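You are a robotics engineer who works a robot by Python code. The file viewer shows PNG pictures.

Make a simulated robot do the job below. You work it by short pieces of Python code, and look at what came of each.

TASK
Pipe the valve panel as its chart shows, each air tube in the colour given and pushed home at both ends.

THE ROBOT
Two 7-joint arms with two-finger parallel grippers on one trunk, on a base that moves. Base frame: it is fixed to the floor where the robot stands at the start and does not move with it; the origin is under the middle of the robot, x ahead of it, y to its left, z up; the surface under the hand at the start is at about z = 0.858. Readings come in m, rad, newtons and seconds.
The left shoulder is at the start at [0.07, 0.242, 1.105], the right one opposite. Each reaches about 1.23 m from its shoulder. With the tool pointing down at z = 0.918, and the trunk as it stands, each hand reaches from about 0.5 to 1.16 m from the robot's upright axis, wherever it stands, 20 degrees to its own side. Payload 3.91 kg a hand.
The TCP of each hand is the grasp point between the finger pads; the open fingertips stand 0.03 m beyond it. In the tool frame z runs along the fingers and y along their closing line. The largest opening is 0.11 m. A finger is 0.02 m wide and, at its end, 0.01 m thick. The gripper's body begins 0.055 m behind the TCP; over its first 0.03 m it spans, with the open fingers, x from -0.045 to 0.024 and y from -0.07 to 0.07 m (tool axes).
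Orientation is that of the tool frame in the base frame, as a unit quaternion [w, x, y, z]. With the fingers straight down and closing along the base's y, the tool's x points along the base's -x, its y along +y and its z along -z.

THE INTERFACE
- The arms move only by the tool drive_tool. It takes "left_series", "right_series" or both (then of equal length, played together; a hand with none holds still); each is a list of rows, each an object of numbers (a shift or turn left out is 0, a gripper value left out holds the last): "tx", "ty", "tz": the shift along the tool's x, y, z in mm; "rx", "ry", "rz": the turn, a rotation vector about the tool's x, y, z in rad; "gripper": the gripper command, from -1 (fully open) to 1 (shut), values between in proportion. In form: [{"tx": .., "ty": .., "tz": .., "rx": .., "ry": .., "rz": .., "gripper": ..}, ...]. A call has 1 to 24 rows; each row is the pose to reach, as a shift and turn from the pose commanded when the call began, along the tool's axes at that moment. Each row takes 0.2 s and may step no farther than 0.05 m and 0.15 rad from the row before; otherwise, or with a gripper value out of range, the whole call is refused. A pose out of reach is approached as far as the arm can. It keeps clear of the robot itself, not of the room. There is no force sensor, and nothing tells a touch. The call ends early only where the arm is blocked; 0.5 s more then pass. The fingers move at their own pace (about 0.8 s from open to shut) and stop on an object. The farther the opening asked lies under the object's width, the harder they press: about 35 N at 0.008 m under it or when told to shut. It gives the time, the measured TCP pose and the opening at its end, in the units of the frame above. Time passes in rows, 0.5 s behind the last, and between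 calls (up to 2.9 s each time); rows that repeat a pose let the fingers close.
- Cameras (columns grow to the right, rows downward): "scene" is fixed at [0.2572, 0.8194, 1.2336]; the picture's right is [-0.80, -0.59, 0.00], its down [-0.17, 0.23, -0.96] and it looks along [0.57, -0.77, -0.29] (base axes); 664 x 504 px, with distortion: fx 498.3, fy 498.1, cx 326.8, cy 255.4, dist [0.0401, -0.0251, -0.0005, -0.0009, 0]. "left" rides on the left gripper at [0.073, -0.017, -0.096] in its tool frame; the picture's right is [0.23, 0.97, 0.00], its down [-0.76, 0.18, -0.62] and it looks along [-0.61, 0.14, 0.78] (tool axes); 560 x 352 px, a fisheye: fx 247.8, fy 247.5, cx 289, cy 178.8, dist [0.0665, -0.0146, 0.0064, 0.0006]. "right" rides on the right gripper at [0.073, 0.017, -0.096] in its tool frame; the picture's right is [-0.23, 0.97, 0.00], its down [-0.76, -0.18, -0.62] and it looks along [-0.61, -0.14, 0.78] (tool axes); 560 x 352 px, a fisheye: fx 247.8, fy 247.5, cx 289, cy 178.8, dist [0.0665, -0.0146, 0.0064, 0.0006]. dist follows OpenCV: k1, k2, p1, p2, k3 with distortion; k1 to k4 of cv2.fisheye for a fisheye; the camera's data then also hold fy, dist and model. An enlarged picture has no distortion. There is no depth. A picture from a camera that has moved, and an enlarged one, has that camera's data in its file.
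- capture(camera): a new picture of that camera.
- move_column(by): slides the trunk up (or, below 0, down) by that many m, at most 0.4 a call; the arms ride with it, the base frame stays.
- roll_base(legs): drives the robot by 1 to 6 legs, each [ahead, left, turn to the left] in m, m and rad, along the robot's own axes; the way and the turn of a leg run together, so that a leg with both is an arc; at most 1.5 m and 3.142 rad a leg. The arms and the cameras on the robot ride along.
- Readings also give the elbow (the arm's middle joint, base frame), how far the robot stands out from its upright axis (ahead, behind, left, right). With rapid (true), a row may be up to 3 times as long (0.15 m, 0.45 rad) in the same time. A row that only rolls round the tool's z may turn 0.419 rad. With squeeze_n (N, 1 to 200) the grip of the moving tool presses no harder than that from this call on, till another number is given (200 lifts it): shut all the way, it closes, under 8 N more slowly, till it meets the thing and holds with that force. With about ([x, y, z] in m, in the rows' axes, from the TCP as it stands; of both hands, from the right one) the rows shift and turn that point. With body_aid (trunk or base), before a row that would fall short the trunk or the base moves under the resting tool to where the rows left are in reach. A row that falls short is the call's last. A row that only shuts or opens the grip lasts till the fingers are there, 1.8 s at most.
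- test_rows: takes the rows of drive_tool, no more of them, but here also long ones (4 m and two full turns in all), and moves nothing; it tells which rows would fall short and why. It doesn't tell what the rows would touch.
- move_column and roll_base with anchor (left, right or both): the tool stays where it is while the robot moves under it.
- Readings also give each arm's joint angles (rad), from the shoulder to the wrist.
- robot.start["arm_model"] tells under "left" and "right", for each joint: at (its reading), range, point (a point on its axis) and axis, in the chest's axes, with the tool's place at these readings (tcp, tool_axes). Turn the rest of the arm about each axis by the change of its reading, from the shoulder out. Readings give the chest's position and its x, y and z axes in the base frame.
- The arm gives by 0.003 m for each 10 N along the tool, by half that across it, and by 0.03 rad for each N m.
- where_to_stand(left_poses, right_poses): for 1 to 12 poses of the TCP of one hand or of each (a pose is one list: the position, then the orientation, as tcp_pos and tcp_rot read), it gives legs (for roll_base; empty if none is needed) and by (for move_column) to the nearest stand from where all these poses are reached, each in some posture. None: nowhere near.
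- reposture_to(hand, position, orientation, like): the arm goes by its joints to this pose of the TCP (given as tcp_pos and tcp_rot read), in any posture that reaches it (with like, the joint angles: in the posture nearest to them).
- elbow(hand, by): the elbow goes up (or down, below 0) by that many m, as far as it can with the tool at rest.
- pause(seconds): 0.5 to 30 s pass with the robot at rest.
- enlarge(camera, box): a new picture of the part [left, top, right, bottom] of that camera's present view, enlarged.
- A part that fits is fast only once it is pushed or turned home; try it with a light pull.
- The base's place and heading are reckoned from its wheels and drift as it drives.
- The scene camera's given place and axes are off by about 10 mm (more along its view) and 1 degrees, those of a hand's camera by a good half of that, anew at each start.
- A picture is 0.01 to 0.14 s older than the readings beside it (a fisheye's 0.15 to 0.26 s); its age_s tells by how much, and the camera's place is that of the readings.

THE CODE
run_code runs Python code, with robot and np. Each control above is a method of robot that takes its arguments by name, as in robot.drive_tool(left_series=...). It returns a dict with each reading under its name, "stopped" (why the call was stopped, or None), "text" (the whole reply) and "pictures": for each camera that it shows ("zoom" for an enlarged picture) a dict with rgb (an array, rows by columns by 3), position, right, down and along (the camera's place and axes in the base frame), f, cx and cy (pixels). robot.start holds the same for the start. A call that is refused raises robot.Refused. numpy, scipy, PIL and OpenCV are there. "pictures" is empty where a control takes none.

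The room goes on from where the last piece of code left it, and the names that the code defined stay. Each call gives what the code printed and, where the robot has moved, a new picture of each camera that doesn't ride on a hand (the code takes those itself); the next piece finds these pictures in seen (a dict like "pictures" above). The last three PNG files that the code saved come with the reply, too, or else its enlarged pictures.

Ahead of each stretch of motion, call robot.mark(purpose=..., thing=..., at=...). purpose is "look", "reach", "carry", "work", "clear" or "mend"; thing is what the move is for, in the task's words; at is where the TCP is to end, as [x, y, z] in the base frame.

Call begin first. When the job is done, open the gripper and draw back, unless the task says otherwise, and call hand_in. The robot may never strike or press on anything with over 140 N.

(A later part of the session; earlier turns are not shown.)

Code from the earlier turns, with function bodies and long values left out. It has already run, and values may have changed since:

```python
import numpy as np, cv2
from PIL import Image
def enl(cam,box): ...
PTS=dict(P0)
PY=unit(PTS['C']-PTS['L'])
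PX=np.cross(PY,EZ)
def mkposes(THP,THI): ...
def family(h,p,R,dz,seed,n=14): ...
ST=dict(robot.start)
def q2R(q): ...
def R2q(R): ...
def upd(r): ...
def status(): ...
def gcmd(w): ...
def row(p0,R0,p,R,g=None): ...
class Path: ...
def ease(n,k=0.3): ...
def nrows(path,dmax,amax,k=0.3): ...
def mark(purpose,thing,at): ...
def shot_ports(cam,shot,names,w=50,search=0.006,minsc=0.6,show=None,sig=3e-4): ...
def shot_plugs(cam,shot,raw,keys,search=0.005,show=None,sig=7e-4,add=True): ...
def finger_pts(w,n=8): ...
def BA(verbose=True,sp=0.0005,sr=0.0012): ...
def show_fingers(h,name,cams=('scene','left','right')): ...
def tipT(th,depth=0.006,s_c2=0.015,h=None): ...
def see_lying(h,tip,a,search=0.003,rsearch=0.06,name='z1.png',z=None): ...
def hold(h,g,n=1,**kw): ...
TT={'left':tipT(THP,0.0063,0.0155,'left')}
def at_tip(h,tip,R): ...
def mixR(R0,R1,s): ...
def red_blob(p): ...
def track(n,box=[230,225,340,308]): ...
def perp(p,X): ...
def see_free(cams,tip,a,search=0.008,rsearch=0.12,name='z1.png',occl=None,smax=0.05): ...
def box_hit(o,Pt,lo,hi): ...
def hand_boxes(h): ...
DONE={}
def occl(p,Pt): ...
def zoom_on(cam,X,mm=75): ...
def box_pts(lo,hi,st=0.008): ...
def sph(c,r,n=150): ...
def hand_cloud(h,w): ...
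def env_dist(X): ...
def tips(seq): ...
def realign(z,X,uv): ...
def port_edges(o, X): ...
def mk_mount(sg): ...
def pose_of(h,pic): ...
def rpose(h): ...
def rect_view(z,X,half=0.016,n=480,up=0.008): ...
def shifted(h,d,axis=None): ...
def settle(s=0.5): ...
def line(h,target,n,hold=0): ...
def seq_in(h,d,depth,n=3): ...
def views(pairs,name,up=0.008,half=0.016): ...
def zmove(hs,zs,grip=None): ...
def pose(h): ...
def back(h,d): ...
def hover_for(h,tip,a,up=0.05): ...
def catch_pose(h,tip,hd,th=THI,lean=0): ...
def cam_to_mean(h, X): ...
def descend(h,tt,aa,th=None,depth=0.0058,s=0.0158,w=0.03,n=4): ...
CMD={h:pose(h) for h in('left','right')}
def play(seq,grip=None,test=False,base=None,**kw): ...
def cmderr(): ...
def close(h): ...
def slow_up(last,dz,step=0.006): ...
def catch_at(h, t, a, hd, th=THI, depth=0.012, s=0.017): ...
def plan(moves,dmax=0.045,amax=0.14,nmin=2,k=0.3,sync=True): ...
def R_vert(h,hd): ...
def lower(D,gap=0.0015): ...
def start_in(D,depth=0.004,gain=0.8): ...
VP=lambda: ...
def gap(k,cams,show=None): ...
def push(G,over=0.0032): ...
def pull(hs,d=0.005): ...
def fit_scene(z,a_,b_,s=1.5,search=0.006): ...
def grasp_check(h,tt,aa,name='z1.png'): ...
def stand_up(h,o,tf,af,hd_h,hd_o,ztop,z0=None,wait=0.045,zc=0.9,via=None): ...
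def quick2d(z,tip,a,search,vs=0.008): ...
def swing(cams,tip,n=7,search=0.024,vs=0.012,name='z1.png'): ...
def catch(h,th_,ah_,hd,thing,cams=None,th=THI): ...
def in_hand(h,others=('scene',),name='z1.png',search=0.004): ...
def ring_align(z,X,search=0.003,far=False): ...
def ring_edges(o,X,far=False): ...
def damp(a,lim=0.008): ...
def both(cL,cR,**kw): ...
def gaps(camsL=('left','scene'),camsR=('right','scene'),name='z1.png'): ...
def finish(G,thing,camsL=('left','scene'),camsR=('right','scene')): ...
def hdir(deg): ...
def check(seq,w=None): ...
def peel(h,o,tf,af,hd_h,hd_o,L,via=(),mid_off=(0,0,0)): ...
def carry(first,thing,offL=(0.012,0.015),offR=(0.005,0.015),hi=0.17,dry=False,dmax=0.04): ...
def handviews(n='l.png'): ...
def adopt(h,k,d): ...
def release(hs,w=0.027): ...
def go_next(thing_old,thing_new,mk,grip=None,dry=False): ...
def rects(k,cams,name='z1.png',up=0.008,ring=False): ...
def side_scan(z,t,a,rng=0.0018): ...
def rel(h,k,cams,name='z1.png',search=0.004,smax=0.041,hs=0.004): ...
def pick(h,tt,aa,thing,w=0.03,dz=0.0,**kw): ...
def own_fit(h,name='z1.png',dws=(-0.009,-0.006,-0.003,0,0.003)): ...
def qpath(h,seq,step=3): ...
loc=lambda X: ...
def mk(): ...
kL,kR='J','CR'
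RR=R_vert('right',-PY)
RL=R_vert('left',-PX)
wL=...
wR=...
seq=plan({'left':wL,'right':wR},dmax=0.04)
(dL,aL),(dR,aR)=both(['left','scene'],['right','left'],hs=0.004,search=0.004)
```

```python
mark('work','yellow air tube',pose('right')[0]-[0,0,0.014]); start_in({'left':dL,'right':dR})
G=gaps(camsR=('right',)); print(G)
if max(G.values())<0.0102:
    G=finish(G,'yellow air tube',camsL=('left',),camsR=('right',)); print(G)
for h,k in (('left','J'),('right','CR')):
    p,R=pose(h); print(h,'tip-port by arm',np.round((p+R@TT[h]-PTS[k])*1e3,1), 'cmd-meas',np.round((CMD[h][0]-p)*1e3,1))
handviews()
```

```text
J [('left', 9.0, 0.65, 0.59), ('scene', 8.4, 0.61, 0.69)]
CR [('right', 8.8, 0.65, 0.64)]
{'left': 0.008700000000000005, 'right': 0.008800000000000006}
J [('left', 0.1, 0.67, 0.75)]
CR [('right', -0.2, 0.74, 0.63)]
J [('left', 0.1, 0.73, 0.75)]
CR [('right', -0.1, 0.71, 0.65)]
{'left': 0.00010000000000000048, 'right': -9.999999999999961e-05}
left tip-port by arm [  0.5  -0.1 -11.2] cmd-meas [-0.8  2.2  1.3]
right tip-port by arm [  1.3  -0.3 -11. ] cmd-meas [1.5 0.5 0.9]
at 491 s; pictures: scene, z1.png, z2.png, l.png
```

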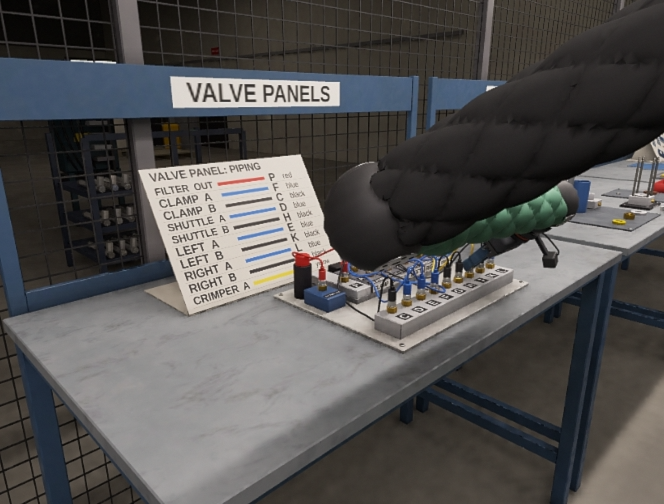

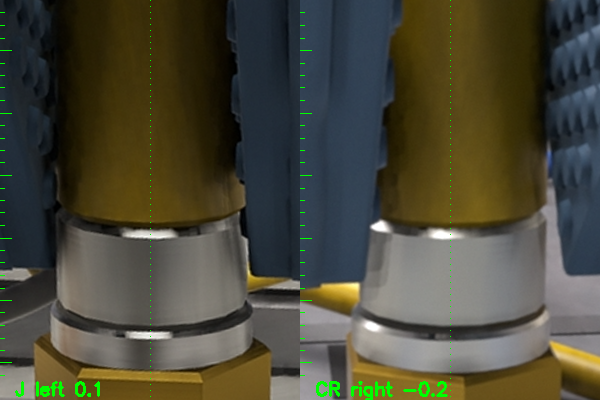

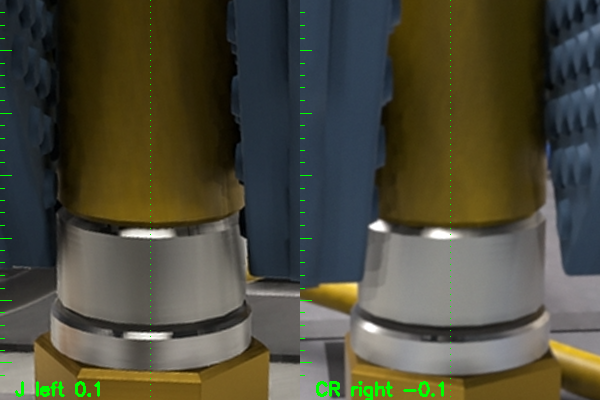

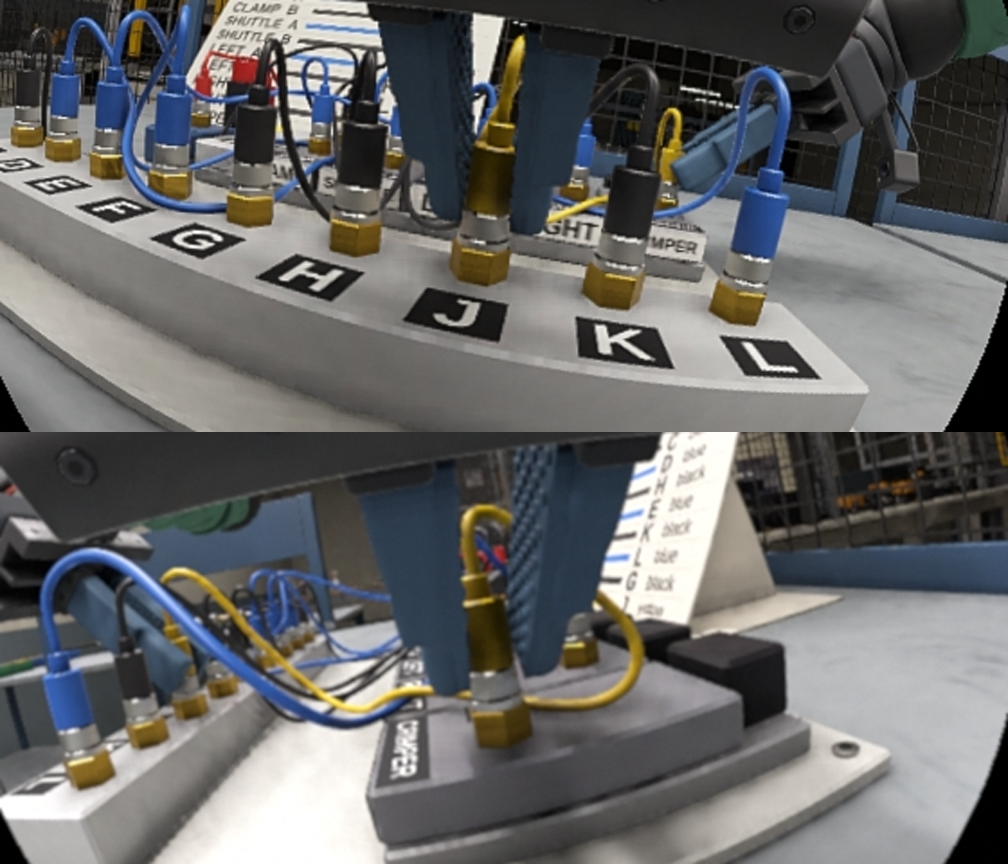

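```python
DONE.update({'J':'yellow','CR':'yellow'})
b={h:pose(h)[0] for h in('left','right')}
endL=catch_pose('left',[0.53,-0.15,1.03],hdir(20)); endR=catch_pose('right',[0.72,-0.43,1.02],-PY)
def mk():
    return {'left':[back('left',0.08),endL],'right':[back('right',0.08),endR]}
seq=plan(mk()); check(seq,{'left':0.027,'right':0.027}); t=play(seq,test=True); print(t,len(seq['left']))
if 'every row' in t:
    mark('clear','yellow air tube',endR[0]); release(['left','right'])
    print('spring',{h:np.round((pose(h)[0]-b[h])*1e3,1) for h in b},ST['left_gripper_width'],ST['right_gripper_width'])
    assert min(ST['left_gripper_width'],ST['right_gripper_width'])>0.023
    seq=plan(mk(),nmin=12); play(seq,grip={'left':{7:-1.0},'right':{7:-1.0}}); settle(1.5); status(); handviews()
```

```text
n 7 {'lblocks': (0.017, 0), 'lports': (0.004, 0), 'ljm': (0.207, 6), 'rblocks': (0.015, 0), 'rports': (0.004, 0), 'hands': (0.127, 0), 'arms': (0.214, 0)} end elbows {'left': array([0.54, 0.41, 1.19]), 'right': array([ 0.24, -0.76,  1.32])}
every row is in reach 7
spring {'left': array([0.3, 0.9, 1.6]), 'right': array([-0.4, -0.1,  1. ])} 0.0268 0.0265
left [ 0.5168 -0.1404  1.0741] [ 0.367  0.239  0.894 -0.099] w 0.11 q [ 1.18  0.38 -1.7   2.31  0.34 -1.5   1.44] el [0.55 0.41 1.2 ]
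right [ 0.7185 -0.4463  1.0649] [ 0.292 -0.595  0.707  0.246] w 0.1095 q [ 1.33  1.3  -1.66  1.75  2.24 -0.9  -1.33] el [ 0.24 -0.75  1.36]
t 496.1 chest [0.0114, -0.0055, 1.4071]
at 496 s; pictures: scene, l.png
```

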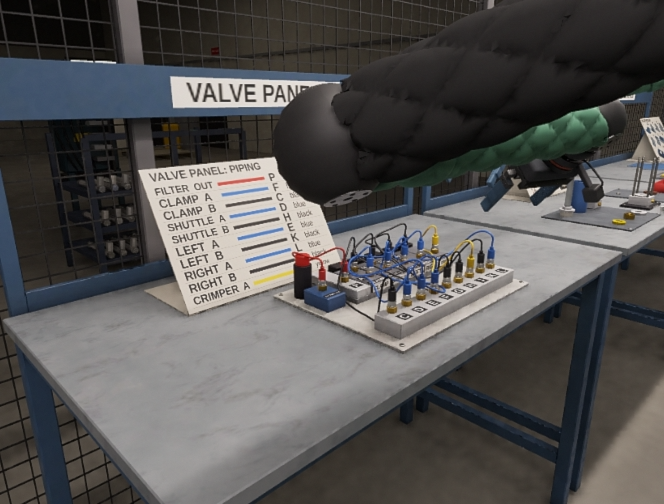

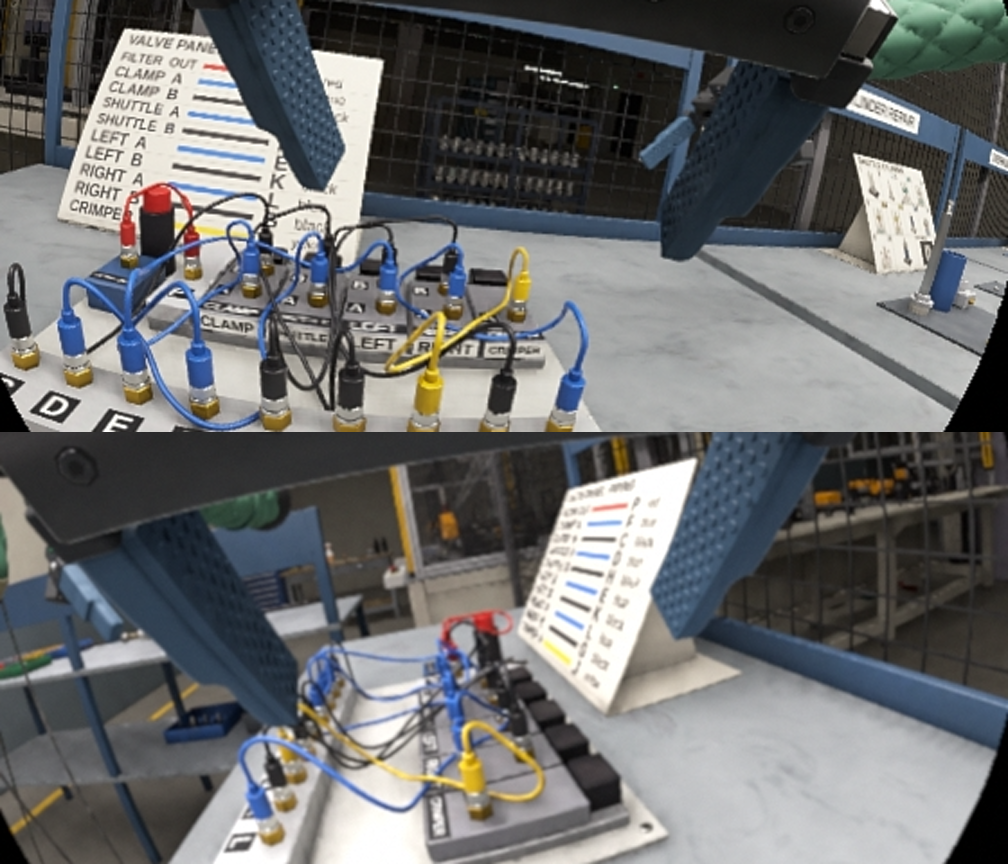

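```python
order=['FO','P','CLA','CLB','SHA','SHB','LA','LB','RA','RB','CR','C','D','E','F','G','H','J','K','L']
def tile(cam,k):
    z=zoom_on(cam,PTS[k]+[0,0,0.008],45)
    im=rect_view(z,PTS[k],n=400)[0]; im=np.array(Image.fromarray(im).resize((200,200),Image.LANCZOS)); cv2.putText(im,k+' '+cam,(10,192),0,0.5,(0,255,0),2); return im
for cam,nm in (('scene','z1.png'),('left','z2.png')):
    ims=[]
    for k in order:
        try: ims.append(tile(cam,k))
        except Exception as e: print(cam,k,e); ims.append(np.zeros((200,200,3),np.uint8))
    ims.append(np.zeros((200,200,3),np.uint8))
    Image.fromarray(np.vstack([np.hstack(ims[i:i+7]) for i in (0,7,14)])).save(nm)
z=enl('scene',[280,195,530,350]); Image.fromarray(z['rgb']).resize((int(z['rgb'].shape[1]*2),int(z['rgb'].shape[0]*2)),Image.LANCZOS).save('z3.png')
```

```text
at 496 s; pictures: z1.png, z2.png, z3.png
```

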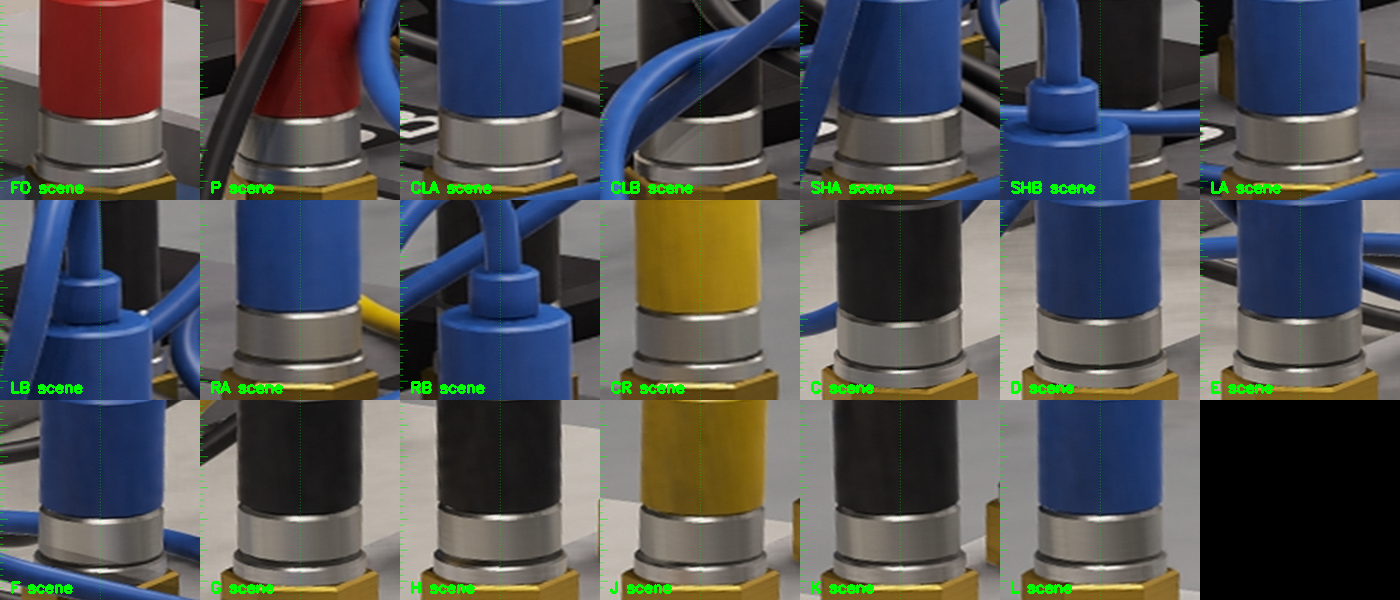

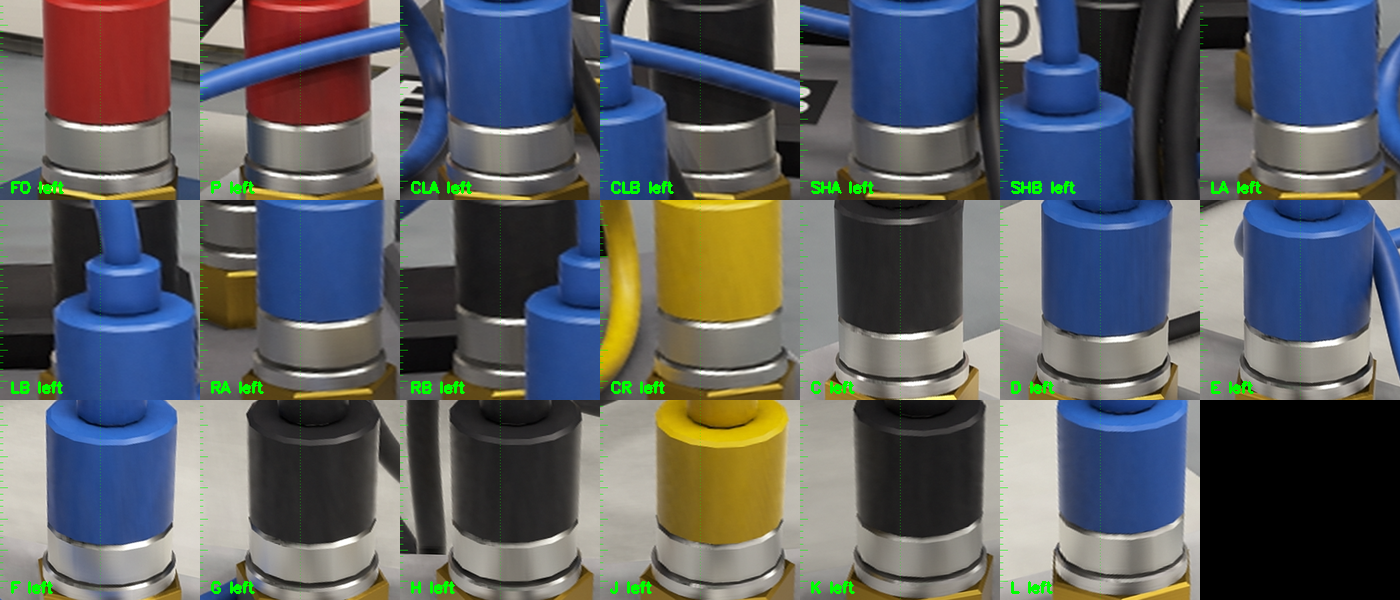

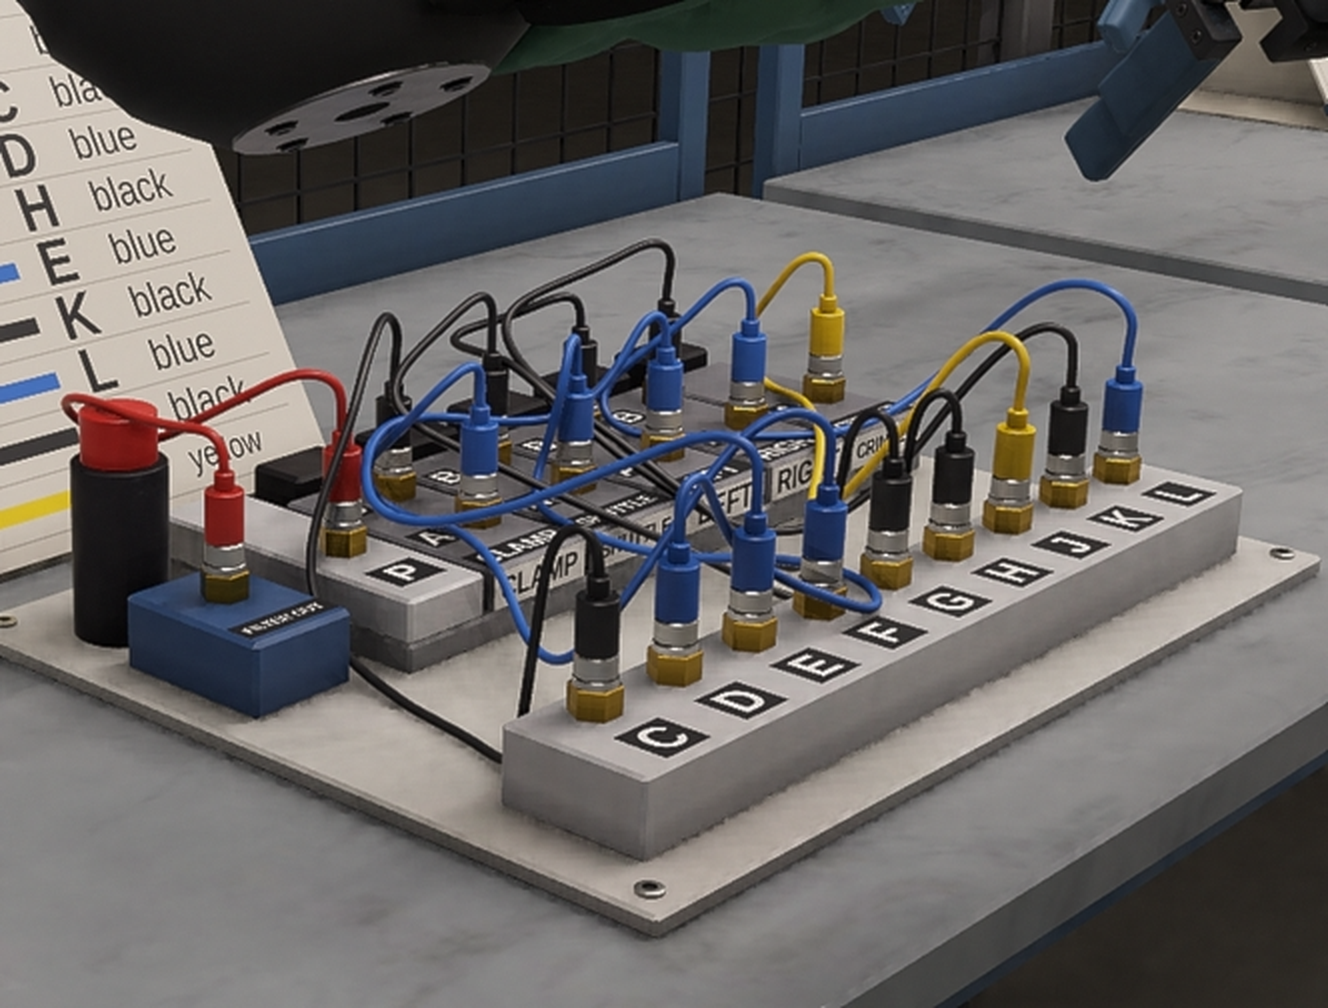

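```python
ims=[]
for cam,k in (('right','RB'),('right','LB'),('right','SHB'),('right','CLB'),('scene','SHB'),('scene','LB')):
    z=zoom_on(cam,PTS[k]+[0,0,0.015],70); im=np.array(Image.fromarray(z['rgb']))
    if cam=='right': im=im[::-1,::-1].copy()
    im=np.array(Image.fromarray(im).resize((440,int(440*im.shape[0]/im.shape[1]))))
    o=np.zeros((440,440,3),np.uint8); o[:min(440,im.shape[0])]=im[:440]; cv2.putText(o,k+' '+cam,(10,425),0,0.7,(0,255,0),2); ims.append(o)
Image.fromarray(np.vstack([np.hstack(ims[:3]),np.hstack(ims[3:])])).save('z1.png')
```

```text
at 496 s; pictures: z1.png
```

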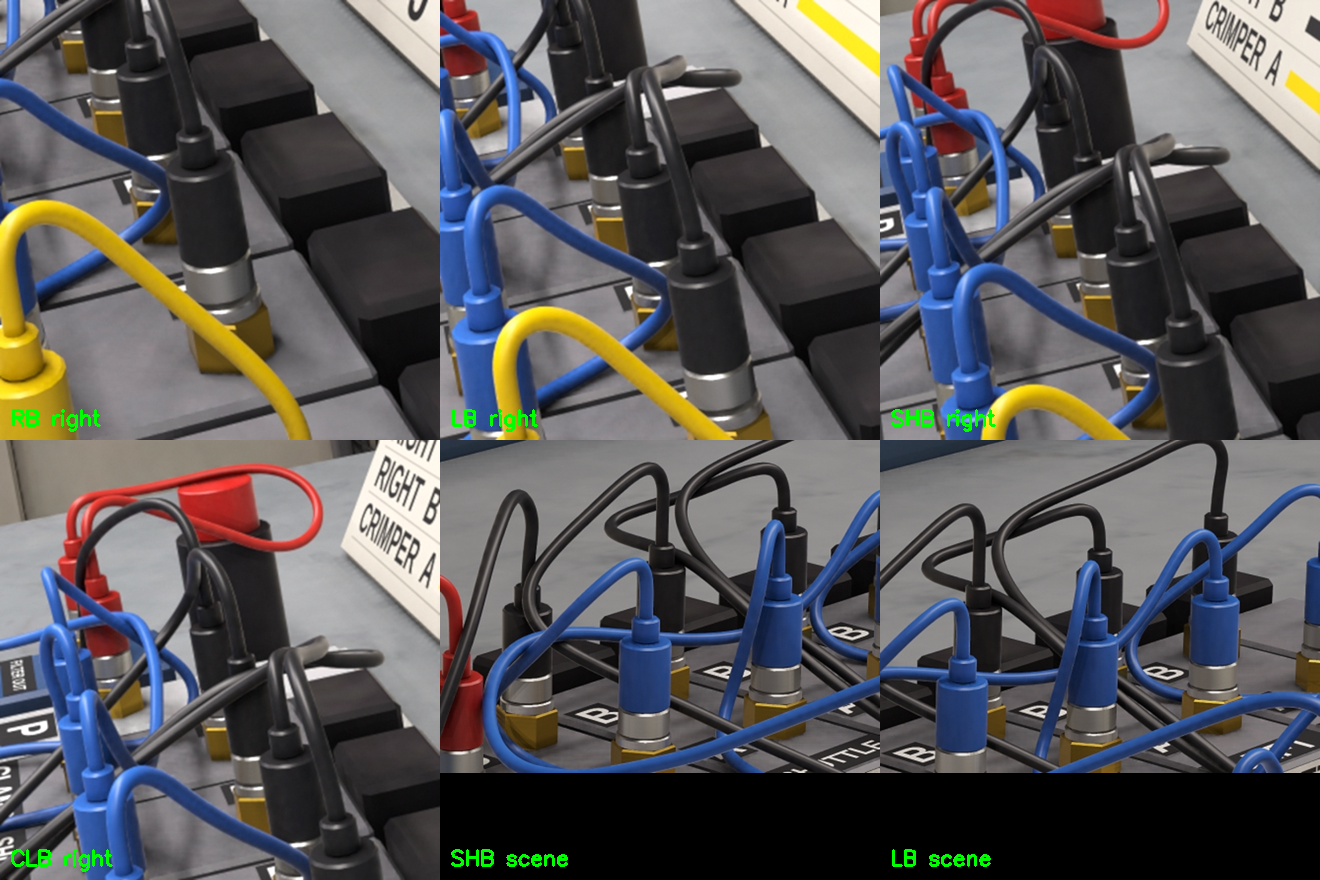

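Request:
hand_in()

```text
Handed in.
```

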